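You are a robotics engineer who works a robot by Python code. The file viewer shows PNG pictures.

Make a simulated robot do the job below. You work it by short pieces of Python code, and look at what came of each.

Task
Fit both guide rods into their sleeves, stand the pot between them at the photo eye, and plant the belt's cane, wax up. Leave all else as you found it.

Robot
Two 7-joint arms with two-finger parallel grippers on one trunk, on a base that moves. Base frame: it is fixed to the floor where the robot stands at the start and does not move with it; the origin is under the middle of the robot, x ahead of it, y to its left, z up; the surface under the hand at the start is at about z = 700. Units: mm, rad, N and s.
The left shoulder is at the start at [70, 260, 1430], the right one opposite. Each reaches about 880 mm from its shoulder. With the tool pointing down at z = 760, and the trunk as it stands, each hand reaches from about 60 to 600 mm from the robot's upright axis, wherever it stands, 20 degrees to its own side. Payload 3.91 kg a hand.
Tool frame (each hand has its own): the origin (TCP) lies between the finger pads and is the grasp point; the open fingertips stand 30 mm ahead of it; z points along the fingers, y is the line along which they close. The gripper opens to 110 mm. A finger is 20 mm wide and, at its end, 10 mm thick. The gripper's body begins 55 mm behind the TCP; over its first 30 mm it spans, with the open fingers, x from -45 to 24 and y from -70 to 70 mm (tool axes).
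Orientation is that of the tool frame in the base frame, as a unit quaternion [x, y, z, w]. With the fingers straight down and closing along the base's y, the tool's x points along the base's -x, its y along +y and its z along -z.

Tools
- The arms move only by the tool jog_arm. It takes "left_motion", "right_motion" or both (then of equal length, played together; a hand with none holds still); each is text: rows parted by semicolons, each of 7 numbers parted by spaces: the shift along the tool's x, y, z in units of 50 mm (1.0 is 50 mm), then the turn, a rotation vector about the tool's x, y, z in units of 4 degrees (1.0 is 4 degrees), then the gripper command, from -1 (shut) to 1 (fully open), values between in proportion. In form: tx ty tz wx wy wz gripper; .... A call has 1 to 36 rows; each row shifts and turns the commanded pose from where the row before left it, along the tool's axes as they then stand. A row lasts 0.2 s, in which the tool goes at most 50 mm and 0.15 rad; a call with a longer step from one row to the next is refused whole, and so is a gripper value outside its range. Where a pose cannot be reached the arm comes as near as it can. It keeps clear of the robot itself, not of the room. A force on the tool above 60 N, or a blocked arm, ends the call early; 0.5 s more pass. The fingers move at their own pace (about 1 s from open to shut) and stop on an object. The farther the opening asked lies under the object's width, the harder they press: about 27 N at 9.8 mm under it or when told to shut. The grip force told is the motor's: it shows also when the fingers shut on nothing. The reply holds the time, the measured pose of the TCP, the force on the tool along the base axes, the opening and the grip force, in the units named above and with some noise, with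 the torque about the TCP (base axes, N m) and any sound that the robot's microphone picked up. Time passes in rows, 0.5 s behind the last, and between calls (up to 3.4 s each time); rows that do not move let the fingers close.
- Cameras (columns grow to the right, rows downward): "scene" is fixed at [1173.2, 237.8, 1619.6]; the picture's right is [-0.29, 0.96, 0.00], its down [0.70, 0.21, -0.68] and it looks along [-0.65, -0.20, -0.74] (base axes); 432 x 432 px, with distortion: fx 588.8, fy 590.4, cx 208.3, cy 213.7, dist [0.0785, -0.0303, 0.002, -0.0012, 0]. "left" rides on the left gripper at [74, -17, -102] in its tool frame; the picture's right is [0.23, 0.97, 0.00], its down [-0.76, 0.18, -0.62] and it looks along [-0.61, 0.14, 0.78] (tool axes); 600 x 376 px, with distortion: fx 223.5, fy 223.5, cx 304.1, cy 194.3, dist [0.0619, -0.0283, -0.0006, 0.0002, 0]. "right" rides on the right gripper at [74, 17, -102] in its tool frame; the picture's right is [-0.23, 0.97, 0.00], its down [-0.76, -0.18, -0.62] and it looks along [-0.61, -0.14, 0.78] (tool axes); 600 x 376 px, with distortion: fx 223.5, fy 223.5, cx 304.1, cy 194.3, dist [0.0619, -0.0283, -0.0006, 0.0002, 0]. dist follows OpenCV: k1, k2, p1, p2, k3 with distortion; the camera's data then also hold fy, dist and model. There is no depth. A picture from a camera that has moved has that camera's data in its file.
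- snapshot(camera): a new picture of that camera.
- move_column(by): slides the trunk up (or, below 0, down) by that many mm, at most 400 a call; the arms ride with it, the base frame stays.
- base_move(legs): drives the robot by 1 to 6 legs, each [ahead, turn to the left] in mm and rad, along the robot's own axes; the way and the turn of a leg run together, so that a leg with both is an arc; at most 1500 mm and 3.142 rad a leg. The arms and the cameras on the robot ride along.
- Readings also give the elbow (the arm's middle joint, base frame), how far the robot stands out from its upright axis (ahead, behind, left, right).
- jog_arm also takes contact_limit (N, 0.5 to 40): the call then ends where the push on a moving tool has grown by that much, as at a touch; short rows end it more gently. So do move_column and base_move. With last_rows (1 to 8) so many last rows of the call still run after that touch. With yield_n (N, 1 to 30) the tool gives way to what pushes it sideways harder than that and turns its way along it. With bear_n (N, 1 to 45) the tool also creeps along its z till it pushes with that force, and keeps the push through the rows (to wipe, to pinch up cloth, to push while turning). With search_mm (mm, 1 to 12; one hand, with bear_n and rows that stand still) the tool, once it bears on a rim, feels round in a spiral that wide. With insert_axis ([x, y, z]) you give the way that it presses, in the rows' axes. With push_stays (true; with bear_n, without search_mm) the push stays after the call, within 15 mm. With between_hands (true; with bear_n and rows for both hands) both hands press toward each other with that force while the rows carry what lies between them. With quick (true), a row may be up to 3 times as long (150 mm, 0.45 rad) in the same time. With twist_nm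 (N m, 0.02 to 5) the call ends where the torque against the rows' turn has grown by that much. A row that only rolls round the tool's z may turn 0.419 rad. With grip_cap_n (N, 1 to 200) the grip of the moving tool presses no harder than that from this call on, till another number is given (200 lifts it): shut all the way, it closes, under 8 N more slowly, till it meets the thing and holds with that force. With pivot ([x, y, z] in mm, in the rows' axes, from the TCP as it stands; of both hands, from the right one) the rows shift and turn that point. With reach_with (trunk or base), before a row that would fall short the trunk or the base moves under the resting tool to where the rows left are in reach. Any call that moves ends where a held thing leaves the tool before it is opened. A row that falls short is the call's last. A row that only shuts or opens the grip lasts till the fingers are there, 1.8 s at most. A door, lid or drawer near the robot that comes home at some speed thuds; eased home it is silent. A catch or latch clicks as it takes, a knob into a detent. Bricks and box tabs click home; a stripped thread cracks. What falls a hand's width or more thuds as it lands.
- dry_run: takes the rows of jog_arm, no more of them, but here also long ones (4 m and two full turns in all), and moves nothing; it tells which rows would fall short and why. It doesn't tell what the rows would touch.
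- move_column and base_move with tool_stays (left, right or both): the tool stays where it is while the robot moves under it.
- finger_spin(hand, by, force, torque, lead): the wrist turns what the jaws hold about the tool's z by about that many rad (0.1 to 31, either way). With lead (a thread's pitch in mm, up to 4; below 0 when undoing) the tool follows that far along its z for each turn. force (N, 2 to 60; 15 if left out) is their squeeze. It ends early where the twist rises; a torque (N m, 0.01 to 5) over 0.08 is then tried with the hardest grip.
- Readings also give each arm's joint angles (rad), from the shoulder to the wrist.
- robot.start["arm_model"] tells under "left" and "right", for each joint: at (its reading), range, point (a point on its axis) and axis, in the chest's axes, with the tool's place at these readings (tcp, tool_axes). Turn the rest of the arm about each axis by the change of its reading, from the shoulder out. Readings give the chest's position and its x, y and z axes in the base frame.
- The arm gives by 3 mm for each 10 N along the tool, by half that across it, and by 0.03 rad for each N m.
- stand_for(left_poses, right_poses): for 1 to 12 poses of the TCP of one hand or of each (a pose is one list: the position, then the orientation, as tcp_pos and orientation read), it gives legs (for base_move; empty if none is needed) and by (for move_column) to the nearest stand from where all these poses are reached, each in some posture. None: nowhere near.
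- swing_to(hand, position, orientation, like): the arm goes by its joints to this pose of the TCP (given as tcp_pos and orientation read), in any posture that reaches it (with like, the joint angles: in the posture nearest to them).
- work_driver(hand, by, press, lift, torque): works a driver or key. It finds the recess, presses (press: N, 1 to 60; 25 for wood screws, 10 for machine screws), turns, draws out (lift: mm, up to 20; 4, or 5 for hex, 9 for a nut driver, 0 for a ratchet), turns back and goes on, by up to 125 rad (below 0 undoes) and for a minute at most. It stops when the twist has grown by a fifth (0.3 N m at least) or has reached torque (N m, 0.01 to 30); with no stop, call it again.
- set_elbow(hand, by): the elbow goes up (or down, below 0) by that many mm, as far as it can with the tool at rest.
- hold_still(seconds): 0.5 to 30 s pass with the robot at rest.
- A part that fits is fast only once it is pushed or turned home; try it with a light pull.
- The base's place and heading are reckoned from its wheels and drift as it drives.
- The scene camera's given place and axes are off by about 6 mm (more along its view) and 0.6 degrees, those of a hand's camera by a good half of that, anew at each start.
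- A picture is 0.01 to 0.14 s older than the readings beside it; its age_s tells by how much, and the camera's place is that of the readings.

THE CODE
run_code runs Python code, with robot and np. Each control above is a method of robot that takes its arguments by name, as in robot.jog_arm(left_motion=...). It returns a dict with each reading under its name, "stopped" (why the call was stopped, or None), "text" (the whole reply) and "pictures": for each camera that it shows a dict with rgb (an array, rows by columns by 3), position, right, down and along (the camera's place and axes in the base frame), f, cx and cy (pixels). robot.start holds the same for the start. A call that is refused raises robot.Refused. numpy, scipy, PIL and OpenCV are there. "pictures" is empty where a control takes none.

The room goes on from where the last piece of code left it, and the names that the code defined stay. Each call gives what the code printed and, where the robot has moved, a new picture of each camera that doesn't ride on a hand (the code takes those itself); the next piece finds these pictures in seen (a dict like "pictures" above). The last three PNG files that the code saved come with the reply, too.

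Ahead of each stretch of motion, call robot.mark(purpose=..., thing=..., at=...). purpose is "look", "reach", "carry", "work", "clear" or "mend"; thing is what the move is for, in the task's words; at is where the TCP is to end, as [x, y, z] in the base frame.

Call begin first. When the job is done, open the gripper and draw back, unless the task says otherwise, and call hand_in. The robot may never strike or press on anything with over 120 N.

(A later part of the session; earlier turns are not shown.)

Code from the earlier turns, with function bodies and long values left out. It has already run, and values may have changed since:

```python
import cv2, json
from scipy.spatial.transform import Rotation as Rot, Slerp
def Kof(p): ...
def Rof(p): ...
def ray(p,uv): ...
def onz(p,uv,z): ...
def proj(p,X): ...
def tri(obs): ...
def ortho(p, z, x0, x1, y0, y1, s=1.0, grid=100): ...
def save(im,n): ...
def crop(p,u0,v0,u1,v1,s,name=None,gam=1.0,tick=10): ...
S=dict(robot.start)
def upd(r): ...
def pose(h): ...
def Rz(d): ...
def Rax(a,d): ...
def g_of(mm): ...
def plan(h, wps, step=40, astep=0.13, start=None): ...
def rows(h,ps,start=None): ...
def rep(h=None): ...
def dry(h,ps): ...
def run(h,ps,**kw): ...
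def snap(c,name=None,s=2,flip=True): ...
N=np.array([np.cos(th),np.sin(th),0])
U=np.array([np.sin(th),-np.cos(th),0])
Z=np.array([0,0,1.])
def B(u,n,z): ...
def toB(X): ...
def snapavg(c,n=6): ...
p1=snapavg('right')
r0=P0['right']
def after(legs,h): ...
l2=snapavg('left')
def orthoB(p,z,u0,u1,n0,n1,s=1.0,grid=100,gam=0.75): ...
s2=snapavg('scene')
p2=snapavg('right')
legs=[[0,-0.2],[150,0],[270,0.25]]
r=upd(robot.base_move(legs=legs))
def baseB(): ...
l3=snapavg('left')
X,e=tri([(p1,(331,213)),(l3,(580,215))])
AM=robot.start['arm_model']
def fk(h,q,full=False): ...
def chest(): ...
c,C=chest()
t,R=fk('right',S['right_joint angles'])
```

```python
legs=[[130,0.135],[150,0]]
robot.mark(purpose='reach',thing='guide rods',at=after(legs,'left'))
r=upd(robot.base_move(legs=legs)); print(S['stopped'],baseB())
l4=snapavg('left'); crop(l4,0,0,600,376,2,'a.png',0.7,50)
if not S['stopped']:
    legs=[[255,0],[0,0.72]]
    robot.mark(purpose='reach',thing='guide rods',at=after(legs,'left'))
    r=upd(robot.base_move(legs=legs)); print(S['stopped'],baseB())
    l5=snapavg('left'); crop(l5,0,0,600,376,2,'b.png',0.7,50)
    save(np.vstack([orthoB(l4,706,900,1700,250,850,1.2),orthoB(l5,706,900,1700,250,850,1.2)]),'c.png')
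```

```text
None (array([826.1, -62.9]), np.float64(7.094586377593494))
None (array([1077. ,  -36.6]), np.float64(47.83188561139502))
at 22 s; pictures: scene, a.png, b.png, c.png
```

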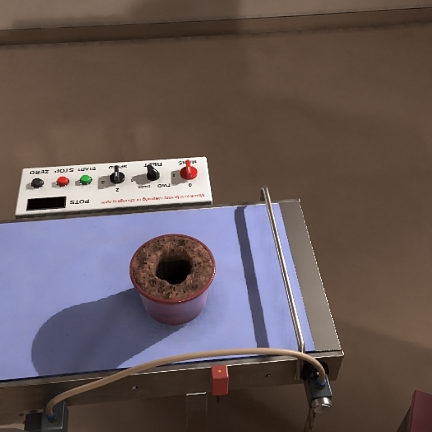

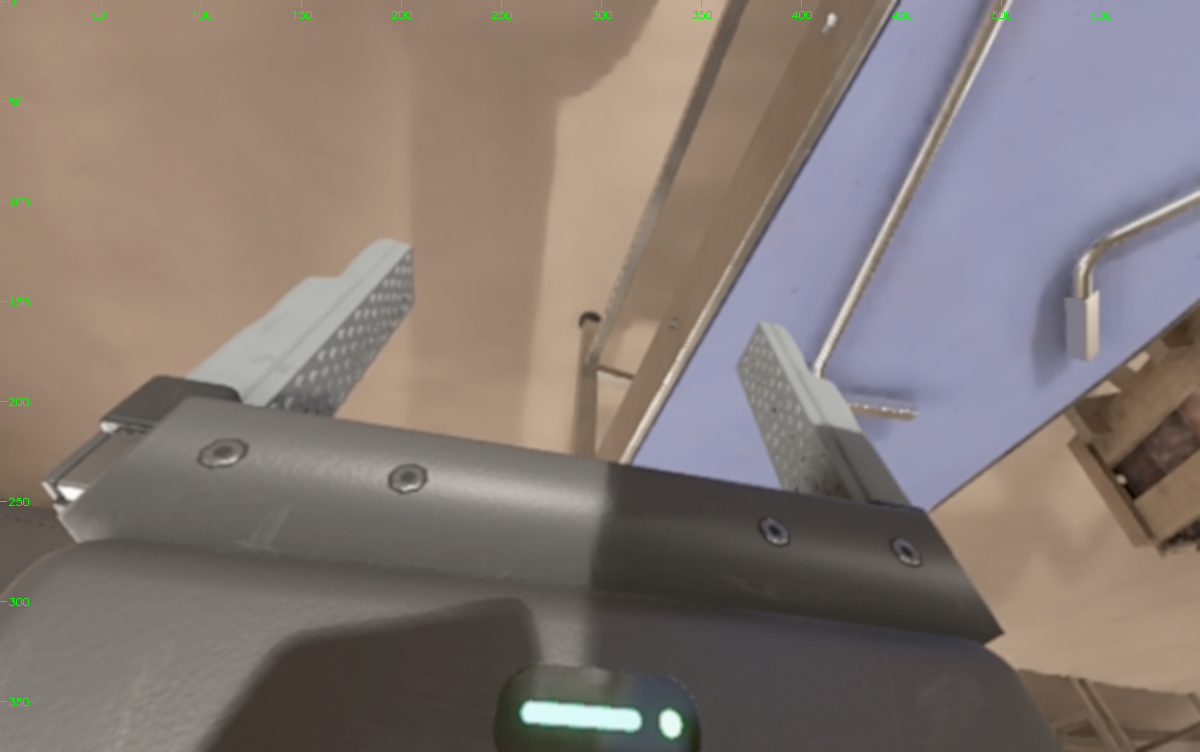

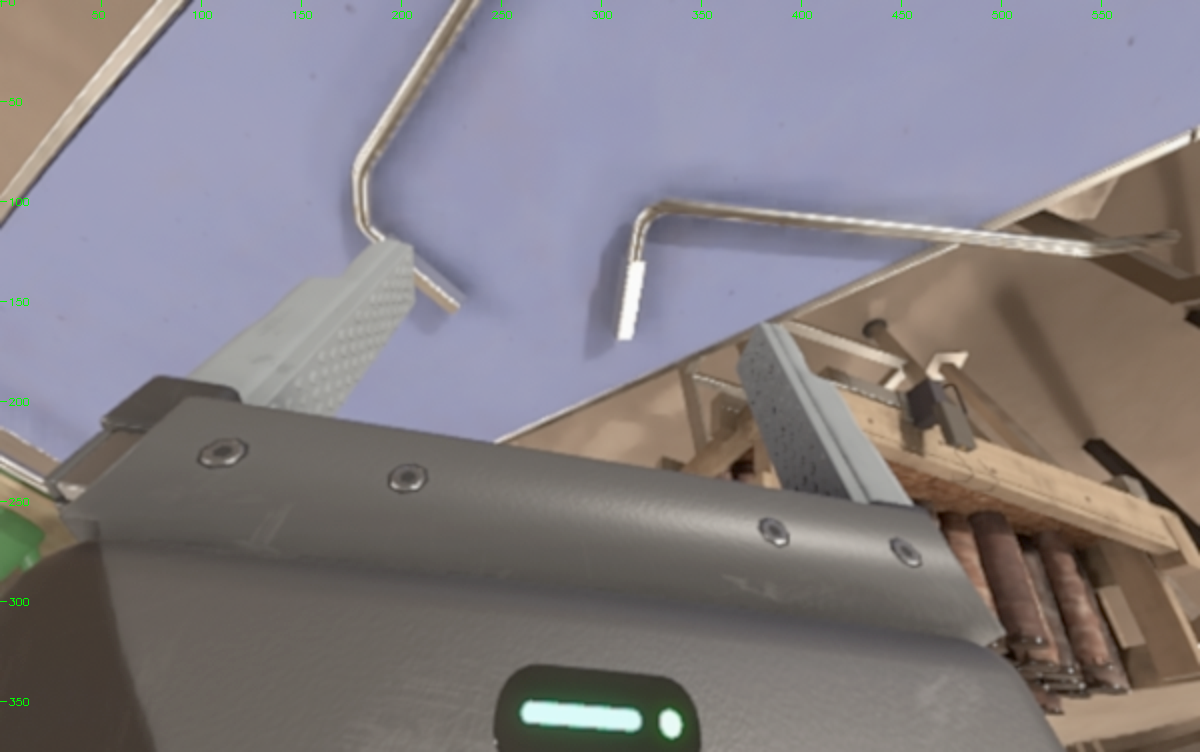

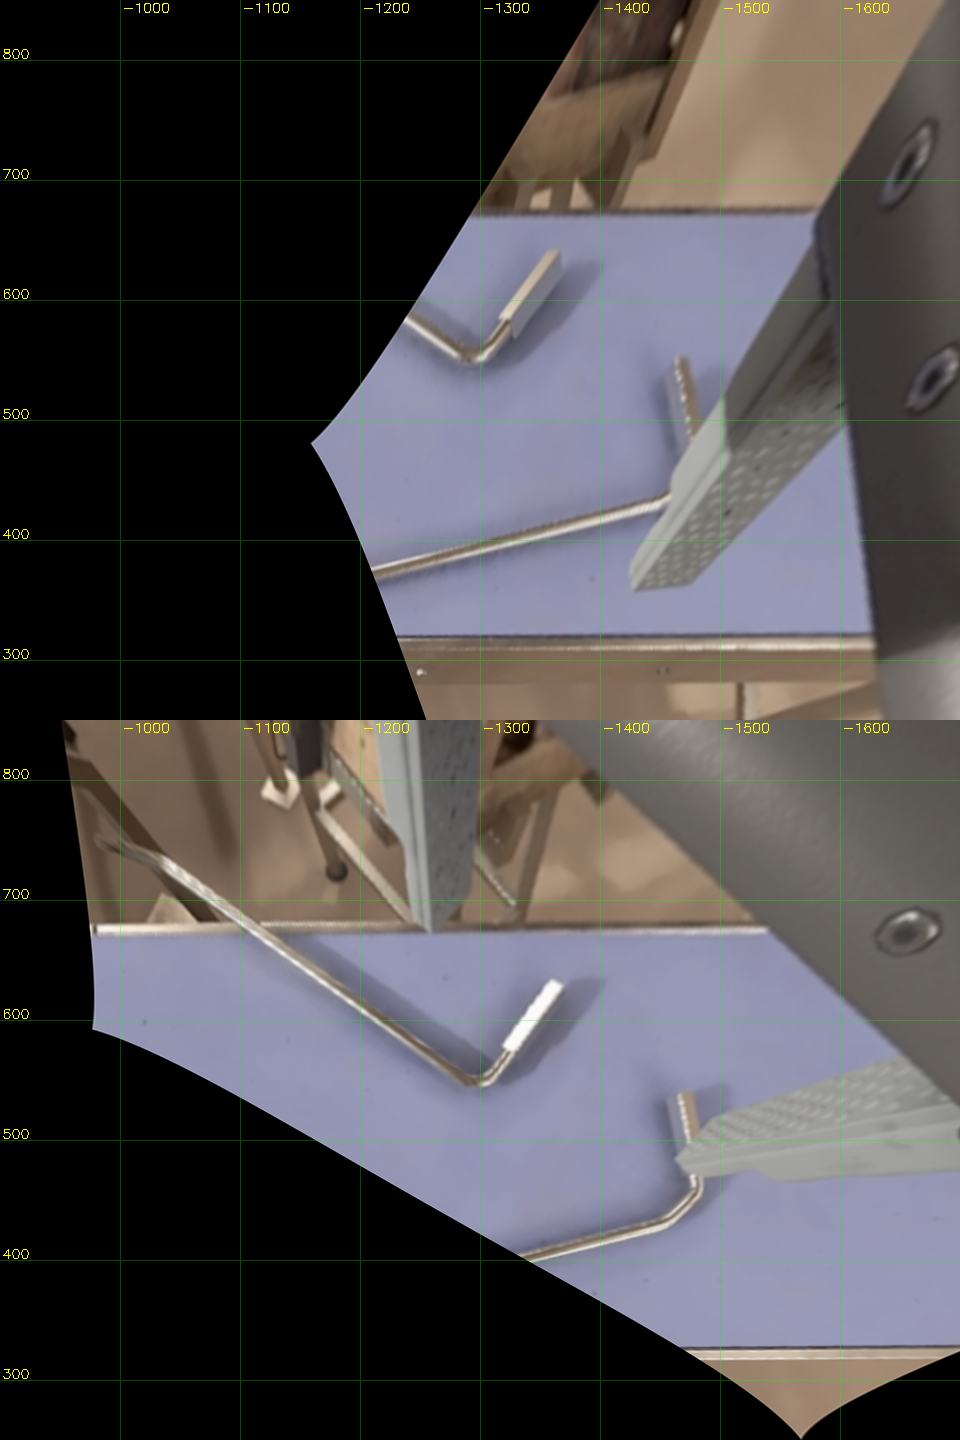

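```python
legs=[[0,0.38]]
robot.mark(purpose='reach',thing='guide rods',at=after([[0,0.73]],'left'))
r=upd(robot.base_move(legs=legs)); print(S['stopped'],baseB())
l6=snapavg('left'); crop(l6,0,0,600,376,2,'a.png',0.7,50)
if not S['stopped']:
    legs=[[0,float(np.radians(90-baseB()[1]))]]
    r=upd(robot.base_move(legs=legs)); print(S['stopped'],baseB())
    l7=snapavg('left'); crop(l7,0,0,600,376,2,'b.png',0.7,50)
    p7=snapavg('right')
    save(np.vstack([orthoB(l6,706,500,1600,400,950,1.2),orthoB(l7,706,500,1600,400,950,1.2)]),'c.png')
rep()
```

```text
None (array([1077.2,  -34.9]), np.float64(69.66157760587939))
None (array([1081.3,  -39.3]), np.float64(90.00157933302361))
left pos [ 817.4 -617.2  930.3] x [-0.929, -0.371, 0.0] z [0.0, -0.002, -1.0] F [-0.2, -0.6, 0.0] T [-0.01, -0.01, -0.01] gap 110.2 gf 0.1 q [0.429, -0.044, -0.159, 1.309, 0.162, -1.742, 0.002]
right pos [  968.4 -1131.1  1075.3] x [-0.894, 0.292, -0.341] z [0.324, -0.107, -0.94] F [0.1, -0.4, -0.8] T [-0.03, -0.03, 0.0] gap 110.0 gf 0.0 q [0.295, 0.257, -0.152, 1.993, 0.091, -2.011, 0.731]
t 26.3 stopped None base [368.6, -1017.3, 0.384] chest [370.6, -1012.8, 1429.5] []
at 26 s; pictures: scene, a.png, b.png, c.png
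```

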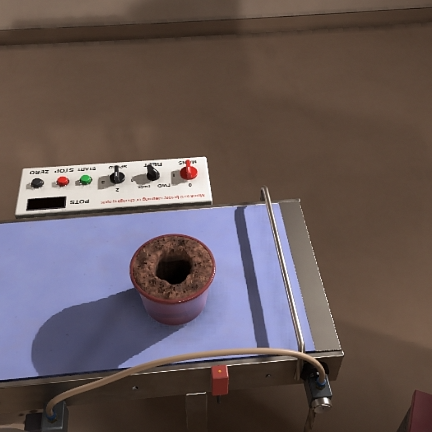

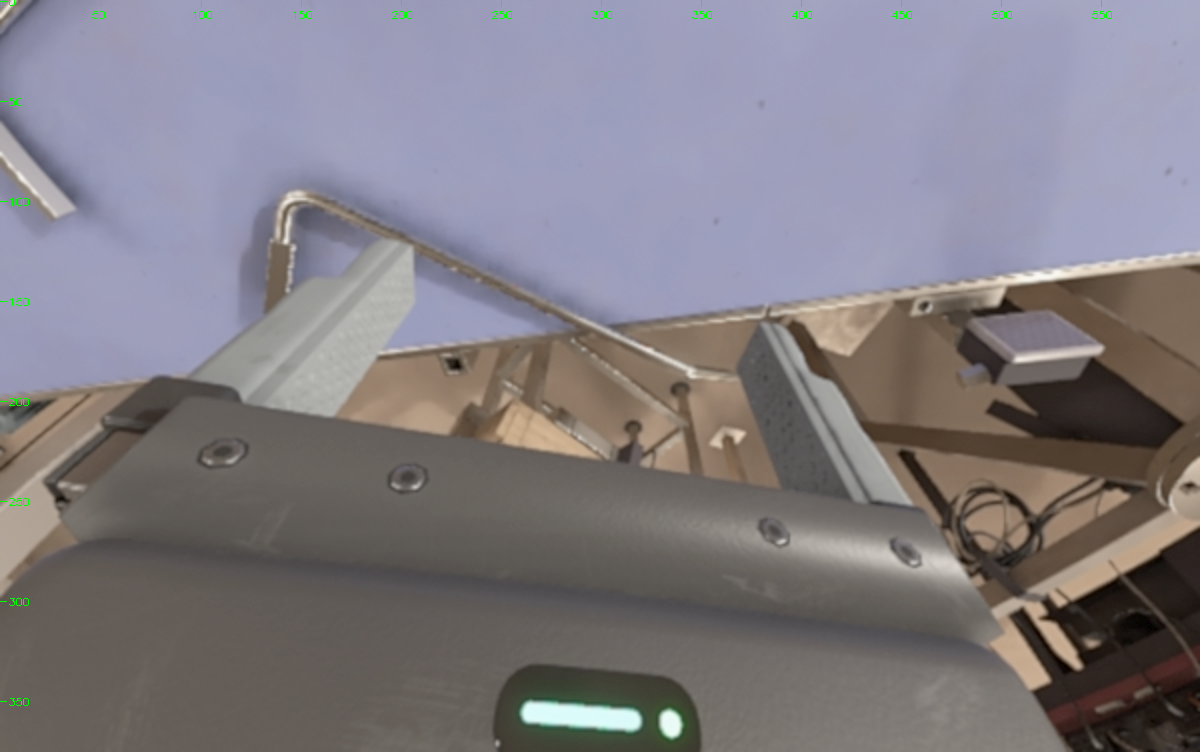

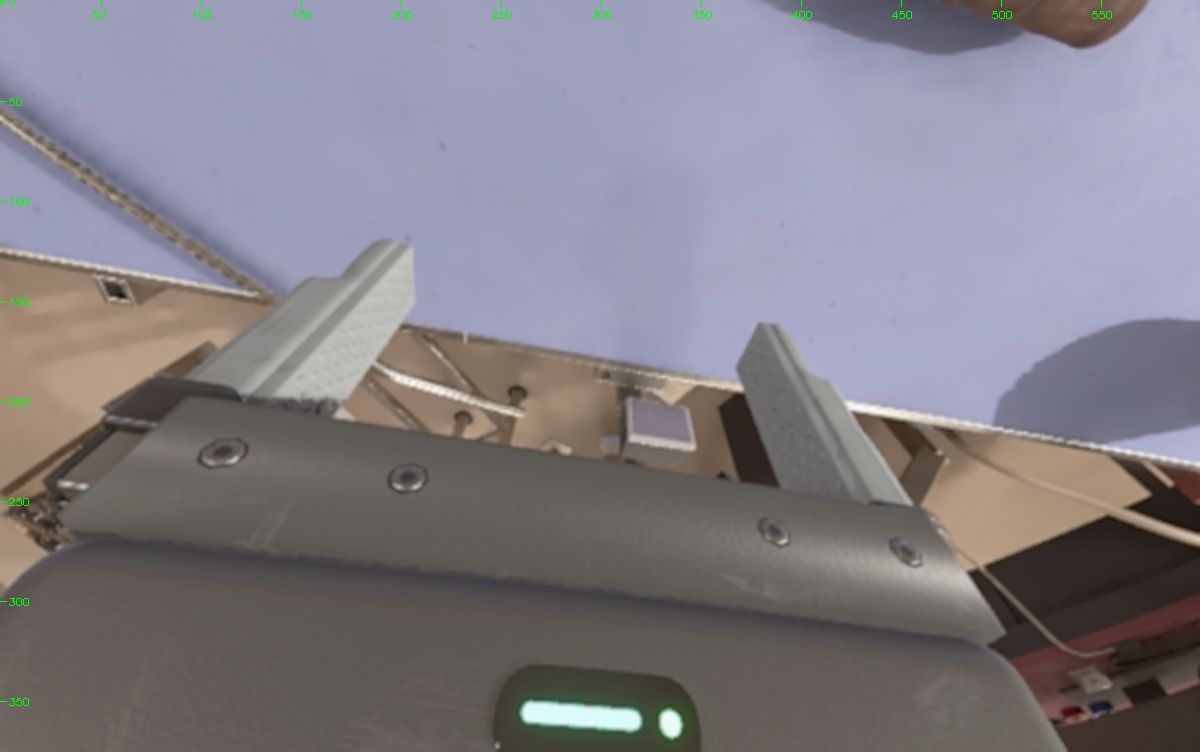

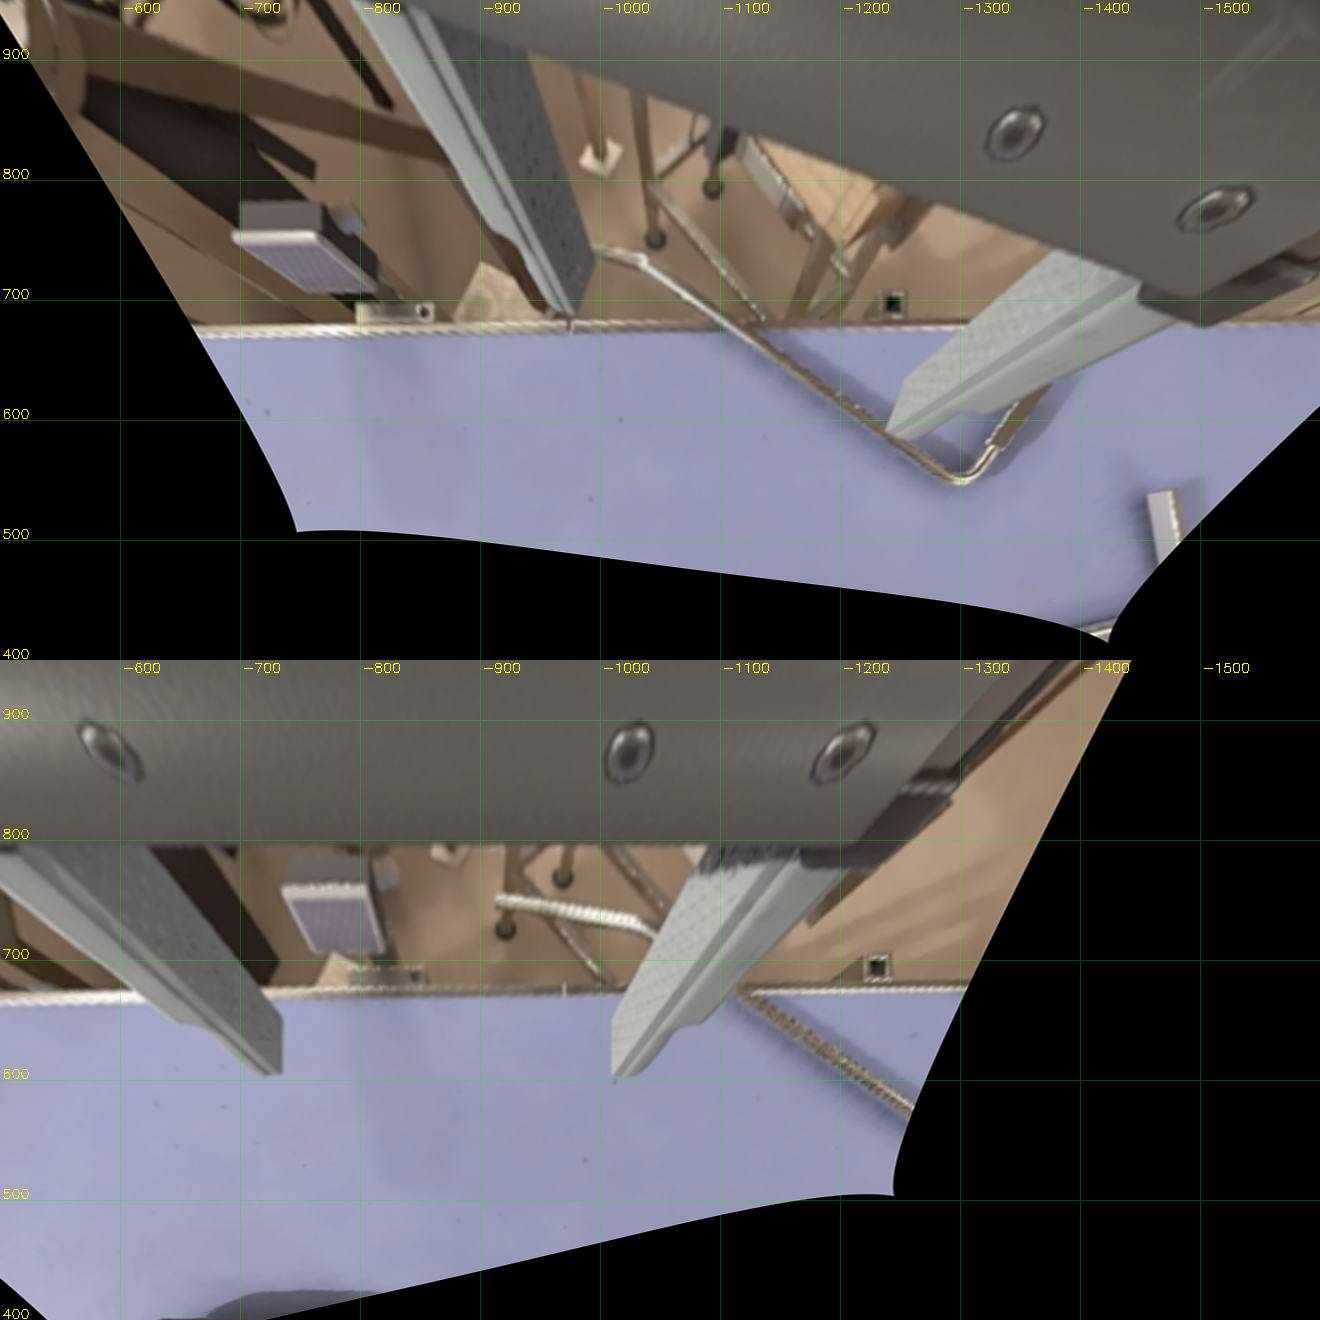

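```python
MB=np.array([U,N,Z]).T   # belt axes -> base
def RB(x,z):
    z=np.array(z,float);z/=np.linalg.norm(z);x=np.array(x,float);x-=z*(x@z);x/=np.linalg.norm(x)
    return Rot.from_matrix(MB@np.array([x,np.cross(z,x),z]).T)
def rep(h=None):
    for k in ([h] if h else ['left','right']):
        p,R=pose(k); M=MB.T@R.as_matrix()
        print(k,'B',toB(p),'x',M[:,0].round(3).tolist(),'z',M[:,2].round(3).tolist(),'F',MB.T@S[k+'_force'],'T',(MB.T@S[k+'_ft_torque']).round(2).tolist(),'gap',S[k+'_finger_gap'],'gf',S[k+'_grasp_force'],'q',S[k+'_joint angles'],'elbow',toB(np.array(S[k+'_elbow'])))
    print('t',S['t'],'stopped',S['stopped'],'chest',toB(np.array(S['chest position'])),[l for l in S['text'].split('\n') if not l.startswith(('left_','right_','t:','trunk','robot x','stands','chest'))])
dB=np.array([0.972,0.235,0])
RgB=RB(dB,[0,0,-1])
ps=plan('right',[(B(1290,420,915),RB([0.8,-0.6,0],[0,0,-1]),g_of(60))])
r=dry('right',ps)
if 'every row' in r['text']:
    robot.mark(purpose='reach',thing='long guide rod',at=B(1242,379,731).tolist())
    run('right',ps)
    p8=snapavg('right'); crop(p8,0,0,600,376,2,'a.png',0.7,50)
    ps=plan('right',[(B(1242,379,850),RgB,g_of(60))])
    r=dry('right',ps)
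    if 'every row' in r['text']:
        run('right',ps)
        p9=snapavg('right'); crop(p9,0,0,600,376,2,'b.png',0.7,50)
        save(np.vstack([orthoB(p8,706,700,1600,250,800,1.2),orthoB(p9,706,700,1600,200,750,1.2)]),'c.png')
```

```text
right hand would fall short: row 4, 5, 6, 7, 8, 9, 10, 11, 12, 13 (row 4: the arm would meet the robot's body; short by 13.0 mm and 0.087 rad; another posture of the arm reaches the last pose; with reach_with the robot looks for a place from which the rows are in reach)
at 26 s; pictures: scene
```

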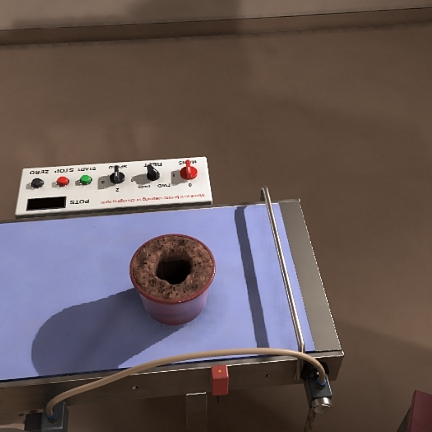

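```python
p,R=pose('right')
Rm=RB([0.8,-0.6,0],[0,0,-1])
ps=plan('right',[(B(1370,450,975),Rz(15)*R,g_of(60)),(B(1290,420,900),Rm,g_of(60))],astep=0.145)
r=dry('right',ps)
if 'every row' in r['text']:
    robot.mark(purpose='reach',thing='long guide rod',at=B(1242,379,731).tolist())
    run('right',ps)
    p8=snapavg('right'); crop(p8,0,0,600,376,2,'a.png',0.7,50)
    ps=plan('right',[(B(1242,379,840),RgB,g_of(60))])
    r=dry('right',ps)
    if 'every row' in r['text']:
        run('right',ps)
        p9=snapavg('right'); crop(p9,0,0,600,376,2,'b.png',0.7,50)
        save(np.vstack([orthoB(p8,706,700,1600,250,800,1.2),orthoB(p9,706,700,1600,200,750,1.2)]),'c.png')
```

```text
every row is in reach
right B [1290.7  421.5  900.3] x [0.8, -0.6, 0.0] z [0.0, 0.0, -1.0] F [ 0.5 -1.4  0.3] T [0.01, 0.01, 0.0] gap 59.7 gf 0.1 q [0.14, -0.079, 0.038, 1.627, -0.415, -1.78, -0.548] elbow [1311.6  114.1 1061.9]
t 29.5 stopped None chest [1078.4  -36.7 1429.6] ["right joints allow a turn about the tool's z of: [0.0, -1.571]", 'stops so far: 1']
err [ 1.6 -0.1  0.3] [-0. -0.  0.]
every row is in reach
right B [1241.8  376.2  840.8] x [0.971, 0.238, 0.001] z [0.0, 0.003, -1.0] F [ 0.1 -0.   1.2] T [0.03, -0.01, 0.0] gap 59.7 gf 0.1 q [0.079, -0.024, -0.112, 1.508, -0.74, -1.593, -0.96] elbow [1328.1   90.8 1053.4]
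t 31.6 stopped None chest [1078.3  -36.7 1429.6] ["right joints allow a turn about the tool's z of: [4.712, -2.793]", 'stops so far: 1']
err [-2.7 -0.9  0.8] [ 0.  -0.2  0.2]
at 32 s; pictures: scene, a.png, b.png, c.png
```

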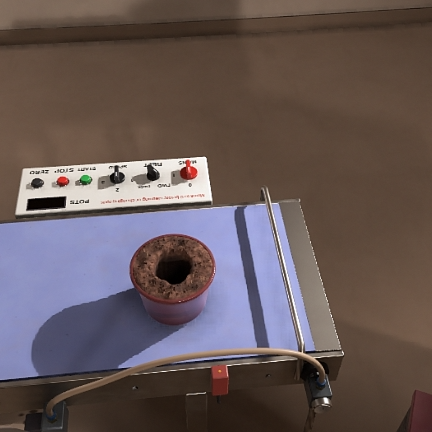

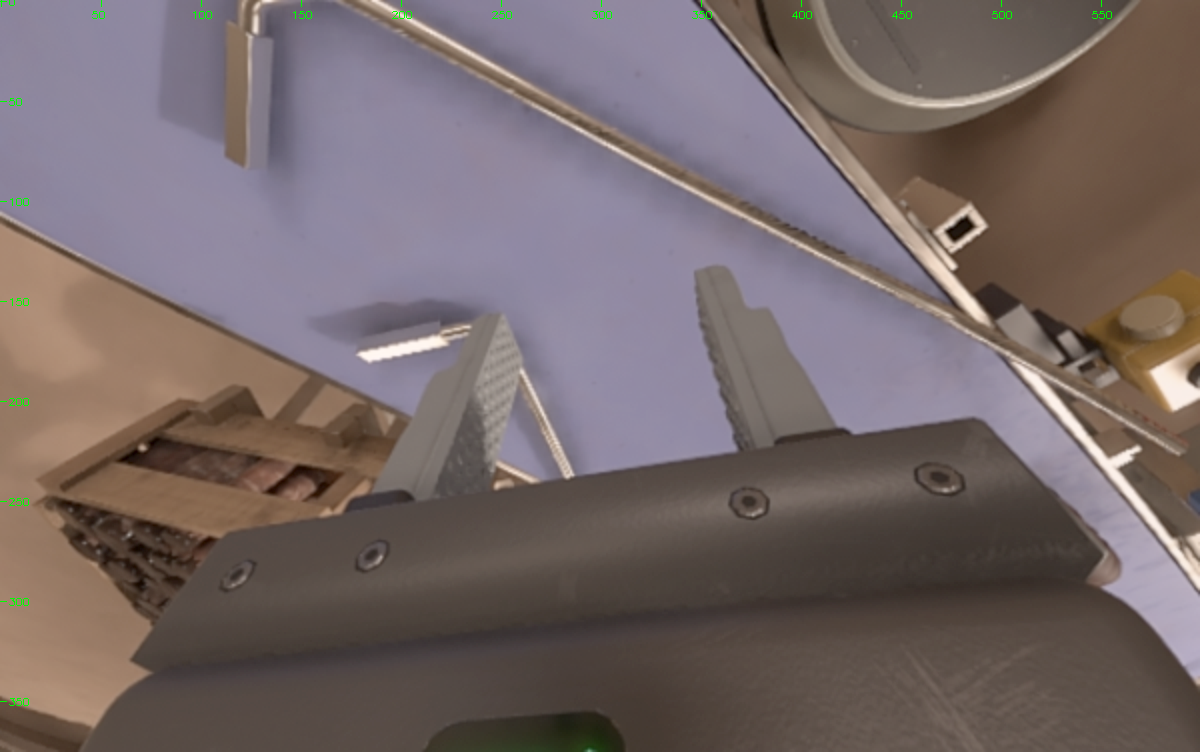

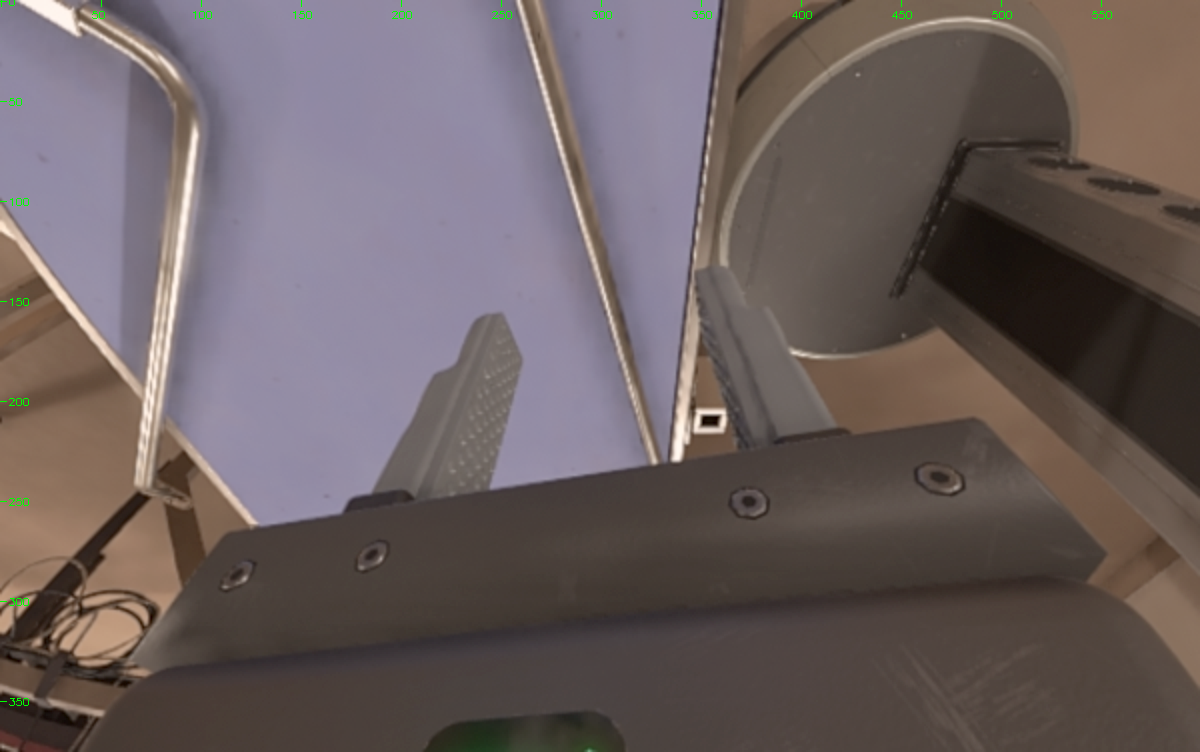

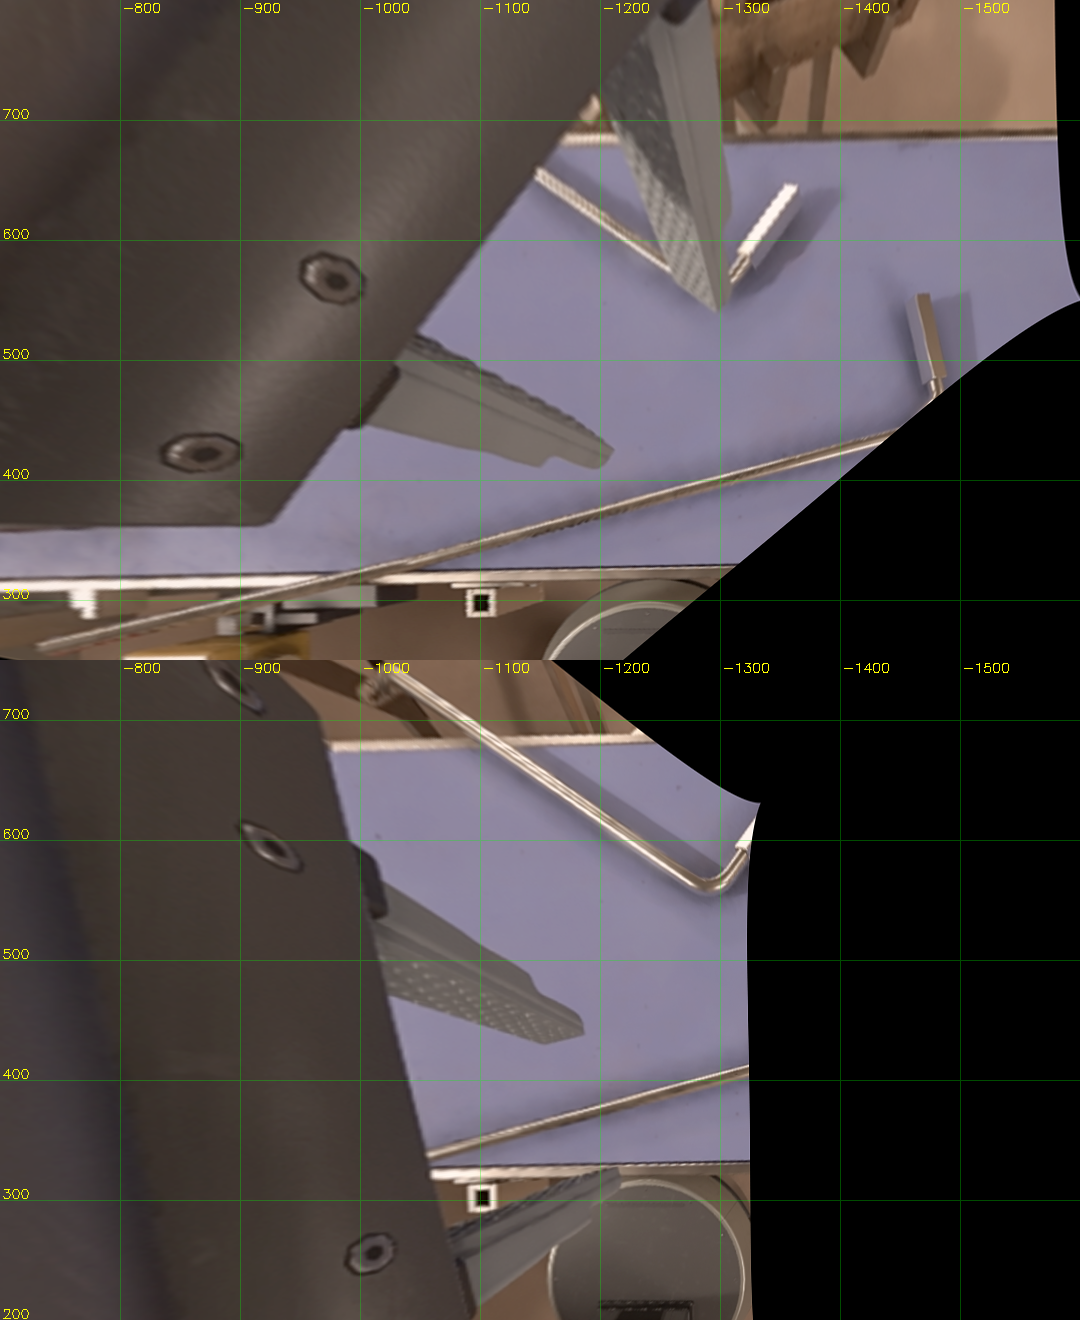

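```python
rr=robot.snapshot(camera='right'); print(rr.keys())
def meas(h,n=8):
    rs=[robot.snapshot(camera=h) for i in range(n)]
    p=np.mean([r[h+'_tcp_pos'] for r in rs],0); R=Rot.from_quat([r[h+'_orientation'] for r in rs]).mean()
    return p,R,rs
MOUNT={}
try:
    for h in ['left','right']:
        p,R,rs=meas(h)
        print(np.std([r[h+'_tcp_pos'] for r in rs],0).round(2).tolist(),np.std([r['pictures'][h]['position'] for r in rs],0).round(2).tolist(),[r['t'] for r in rs],np.std([r[h+'_force'] for r in rs],0))
        q=dict(rs[0]['pictures'][h])
        q['position']=R.inv().apply(np.mean([r['pictures'][h]['position'] for r in rs],0)-p)
        for k in ['right','down','along']: q[k]=R.inv().apply(np.mean([r['pictures'][h][k] for r in rs],0))
        MOUNT[h]=q; print(h,[q[k].round(4).tolist() for k in ['position','right','down','along']])
except Exception as e: print(e)
```

```text
dict_keys(['stopped', 'text', 'taken', 'pictures'])
'left_tcp_pos'
at 32 s; pictures: none, as the robot has not moved
```

```python
print(rr['text'])
for h in ['left','right']:
    qs=[snap(h) for i in range(6)]
    print([q['position'].tolist() for q in qs],[q['along'].tolist() for q in qs[:3]])
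    p,R=pose(h); q=dict(qs[0])
    q['position']=R.inv().apply(q['position']-p)
    for k in ['right','down','along']: q[k]=R.inv().apply(q[k])
    MOUNT[h]=q; print(h,[q[k].round(4).tolist() for k in ['position','right','down','along']])
def mark_crop(p,rgb,pts,u0,v0,u1,v1,s,gam=0.7):
    q=dict(p);q['rgb']=rgb
    im=crop(q,u0,v0,u1,v1,s,None,gam)
    for uv in proj(p,pts):
        cv2.circle(im,(int((uv[0]-u0+.5)*s),int((uv[1]-v0+.5)*s)),3,(255,0,0),-1)
    return im
def fp(g): return [(x,s*y,z) for x in (-10,10) for s in (-1,1) for y in (g/2,g/2+10) for z in (30,0)]
save(np.vstack([mark_crop(MOUNT['right'],p9['rgb'],fp(59.7),170,110,430,230,5),mark_crop(MOUNT['right'],r0['rgb'],fp(110),170,110,430,230,5)]),'a.png')
save(mark_crop(MOUNT['left'],l2['rgb'],fp(110.2),150,110,420,230,5),'b.png')
```

```text
taken
[[755.5, -662.5, 1031.4], [755.5, -662.5, 1031.4], [755.5, -662.5, 1031.4], [755.5, -662.5, 1031.4], [755.5, -662.5, 1031.4], [755.5, -662.5, 1031.4]] [[0.5112, 0.357, -0.7818], [0.5112, 0.357, -0.7818], [0.5112, 0.357, -0.7818]]
left [[74.0925, -17.5747, -100.9378], [0.2302, 0.9732, -0.001], [-0.7603, 0.1793, -0.6242], [-0.6072, 0.1445, 0.7813]]
[[842.5, -1080.9, 941.8], [842.5, -1080.9, 941.8], [842.5, -1080.9, 941.8], [842.5, -1080.9, 941.8], [842.5, -1080.9, 941.8], [842.5, -1080.9, 941.8]] [[-0.2397, 0.5764, -0.7813], [-0.2397, 0.5764, -0.7813], [-0.2397, 0.5764, -0.7813]]
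right [[73.8759, 17.7198, -100.984], [-0.2252, 0.9744, -0.0008], [-0.7609, -0.1764, -0.6244], [-0.6085, -0.14, 0.7812]]
at 32 s; pictures: a.png, b.png
```

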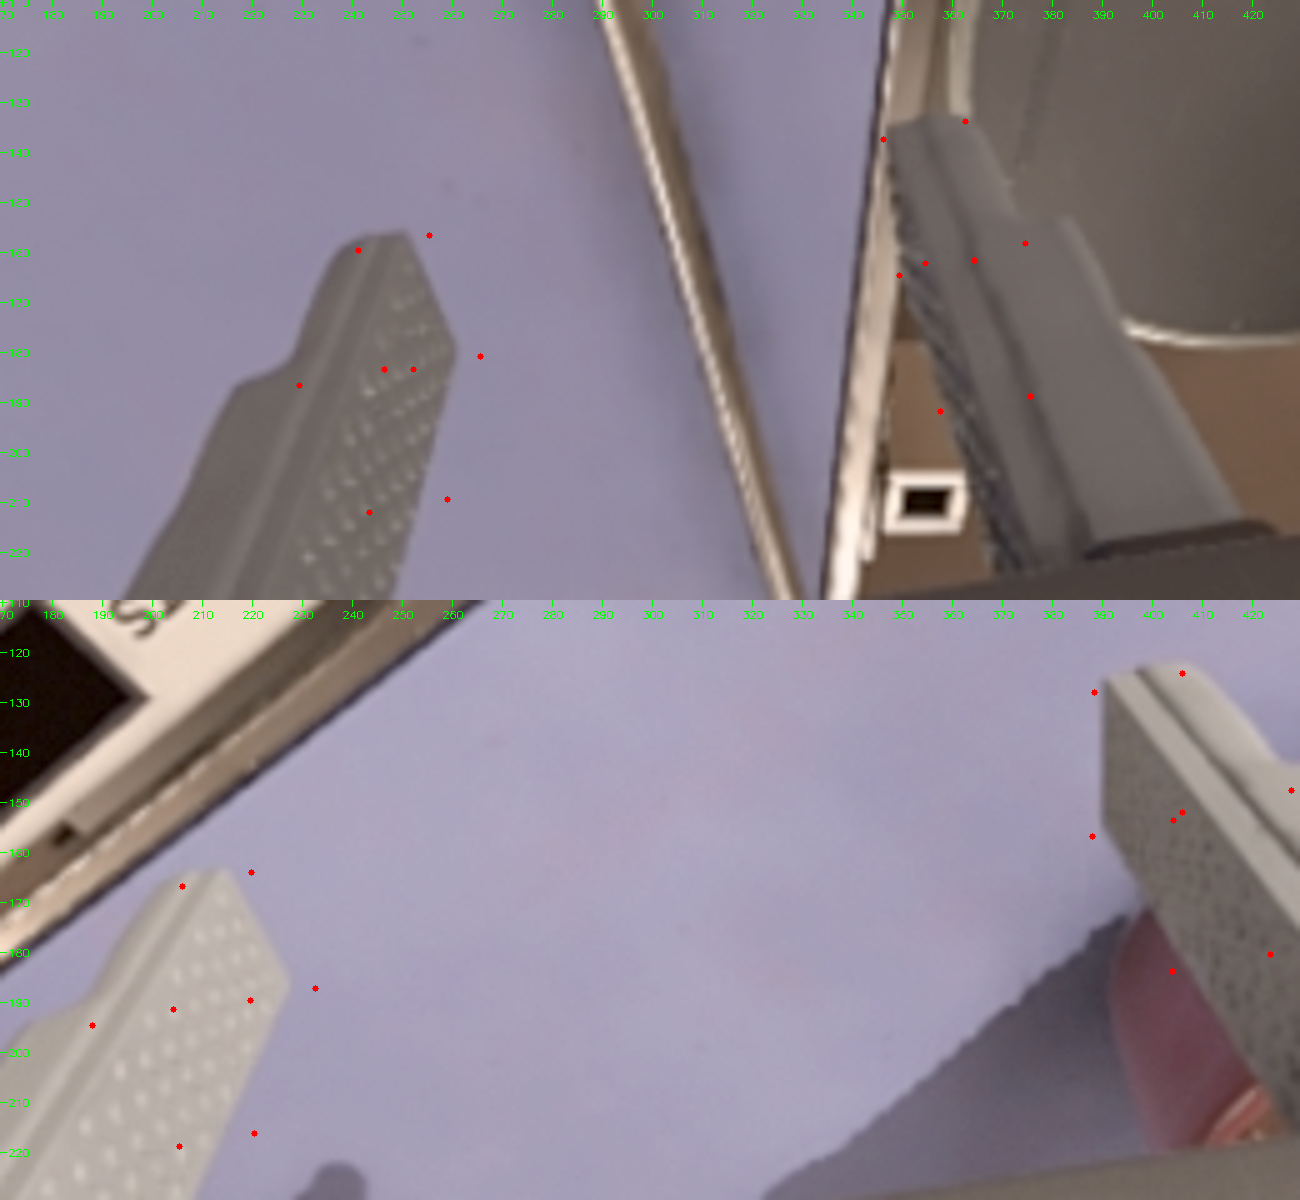

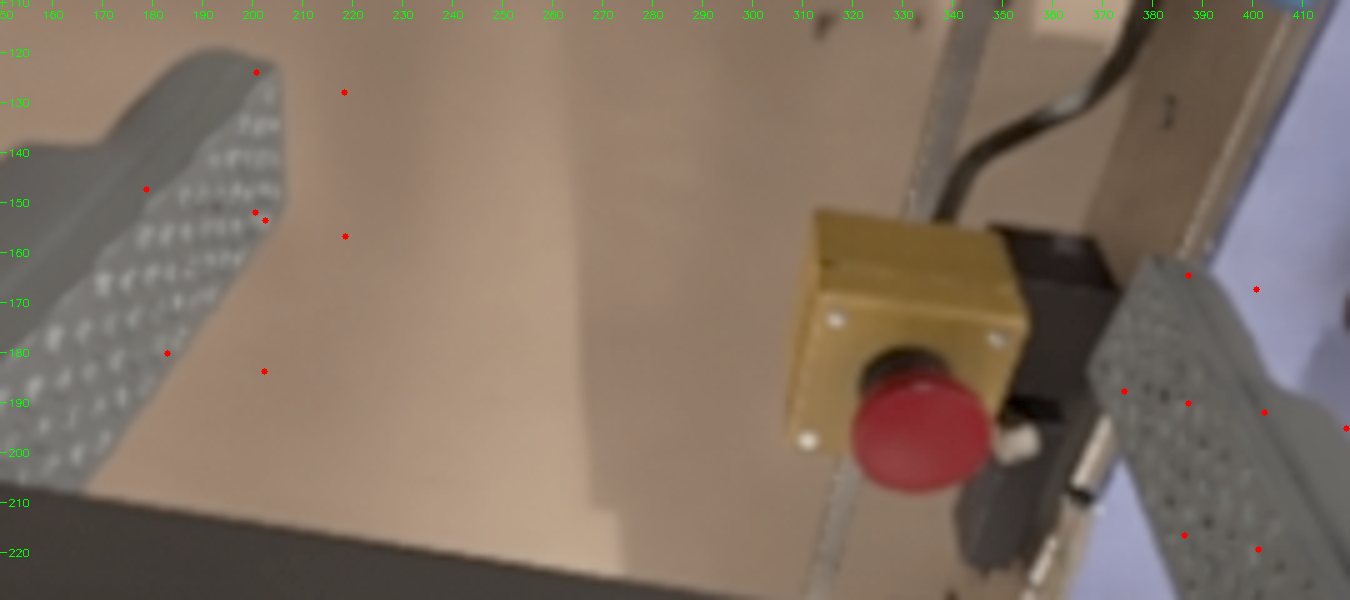

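```python
def sharpc(p,u,v,r=5,dark=True):
    g=p['rgb'].astype(float).mean(2)
    for it in range(3):
        ui,vi=int(round(u)),int(round(v)); w=g[vi-r:vi+r+1,ui-r:ui+r+1]
        w=(np.median(w)-w) if dark else (w-np.median(w))
        w=np.clip(w-0.3*w.max(),0,None); Y,X=np.mgrid[-r:r+1,-r:r+1]
        u=ui+(w*X).sum()/w.sum(); v=vi+(w*Y).sum()/w.sum()
    return (round(u,2),round(v,2))
a=toB(onz(p9,(265,5),706));b=toB(onz(p9,(297,115),706));c=toB(onz(p9,(327.3,228),706)); print(a,b,c)
X,e=tri([(p8,(479.5,114.5)),(p9,(354.3,209.8))]); print('sleeve',toB(X),e)
dB=(a-c)/np.linalg.norm(a-c); print(dB.round(3).tolist())
gB=b+dB*(1250-b[0])/dB[0]; print(gB)
RgB=RB(dB,[0,0,-1])
ps=plan('right',[(B(gB[0],gB[1],752),RgB,g_of(40))],step=30)
robot.mark(purpose='reach',thing='long guide rod',at=B(gB[0],gB[1],731).tolist())
run('right',ps)
p10=snapavg('right'); crop(p10,0,0,600,376,2,'a.png',0.7,50)
```

```text
[1320.6  407.7  706. ] [1235.4  383.1  706. ] [1063.8  338.   706. ]
sleeve [1071.6  291.3  671.7] [0.9, 0.9]
[0.965, 0.262, 0.0]
[1250.   387.1  706. ]
right B [1248.5  390.3  753.6] x [0.967, 0.255, -0.003] z [-0.002, -0.004, -1.0] F [-0.1 -0.4 -0.4] T [0.01, -0.02, 0.01] gap 39.9 gf 0.0 q [0.216, 0.106, -0.405, 1.105, -0.552, -1.218, -0.93] elbow [1365.5  141.9 1069.3]
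t 32.7 stopped None chest [1078.5  -37.  1429.6] ["right joints allow a turn about the tool's z of: [2.094, -4.014]", 'stops so far: 1']
err [2.5 2.6 1.6] [-0.   0.3 -0.4]
at 33 s; pictures: scene, a.png
```

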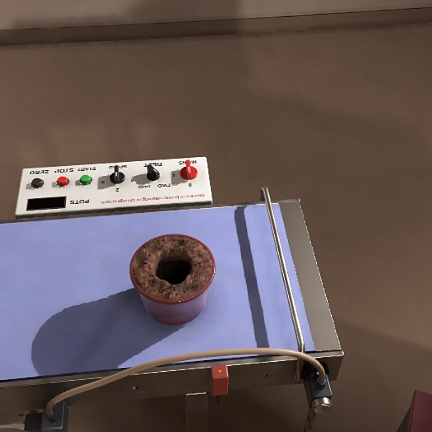

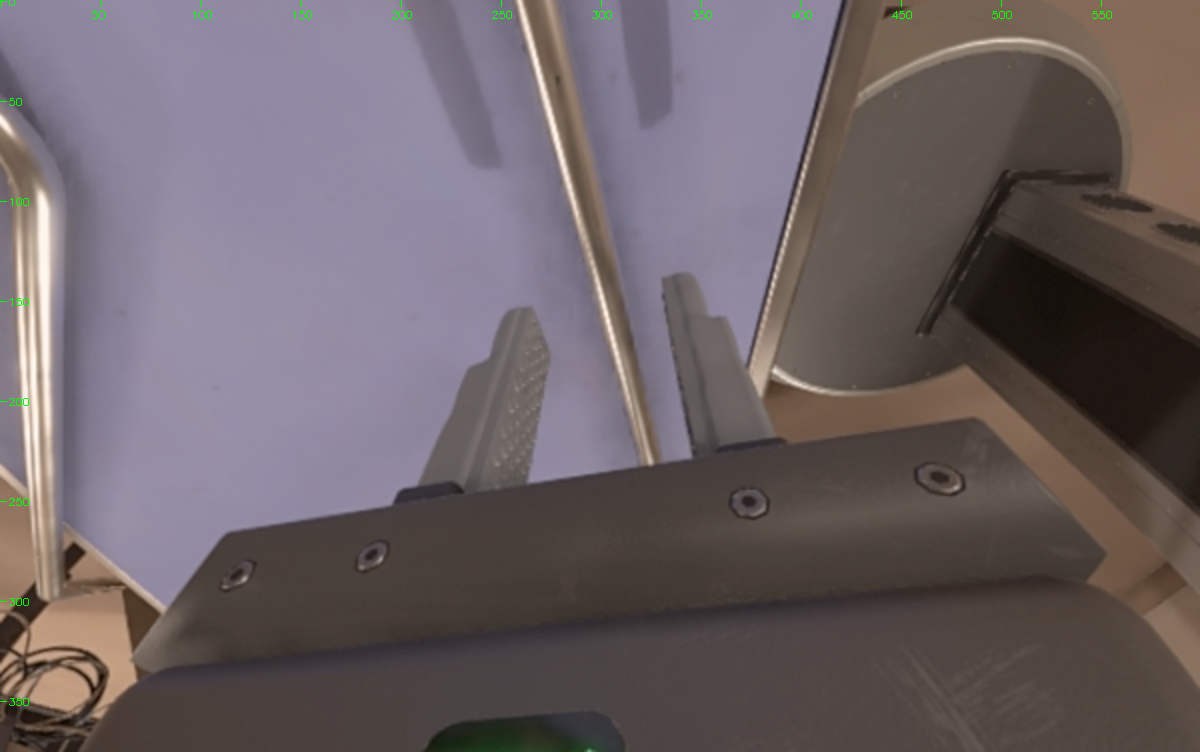

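```python
a=toB(onz(p10,(269.5,5),706));b=toB(onz(p10,(296.7,115),706));c=toB(onz(p10,(324,228),706)); print(a,b,c)
dB=(a-c)/np.linalg.norm(a-c); gB=b+dB*(1249-b[0])/dB[0]; print(gB,dB.round(3).tolist())
RgB=RB(dB,[0,0,-1])
ps=plan('right',[(B(gB[0],gB[1],738),RgB,g_of(30),5),(B(gB[0],gB[1],724),RgB,g_of(30),1.5)])
r=run('right',ps,contact_limit=3)
p11=snapavg('right'); crop(p11,0,0,600,376,2,'a.png',0.7,50)
```

```text
[1326.1  410.   706. ] [1273.   396.2  706. ] [1165.9  369.   706. ]
[1249.  390.  706.] [0.969, 0.248, 0.0]
right B [1249.7  386.8  730.1] x [0.967, 0.255, -0.0] z [-0.001, 0.004, -1.0] F [-0.4 -0.4  0.5] T [-0.02, 0.01, 0.0] gap 29.8 gf 0.1 q [0.236, 0.112, -0.469, 1.011, -0.485, -1.124, -0.948] elbow [1368.1  149.2 1067.5]
t 35.2 stopped stopped in row 10 (right hand): the force on the tool changed by as much as was asked; the commanded pose now lies on the row's line, as far along as the tool got chest [1078.2  -36.9 1429.6] ["right joints allow a turn about the tool's z of: [1.92, -3.84]", 'stops so far: 1', "stopped in row 10 (right hand): the force on the tool changed by as much as was asked; the commanded pose now lies on the row's line, as far along as the tool got"]
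err [-2.7 -1.8  6.1] [ 0.2 -0.2  0.4]
at 35 s; pictures: scene, a.png
```

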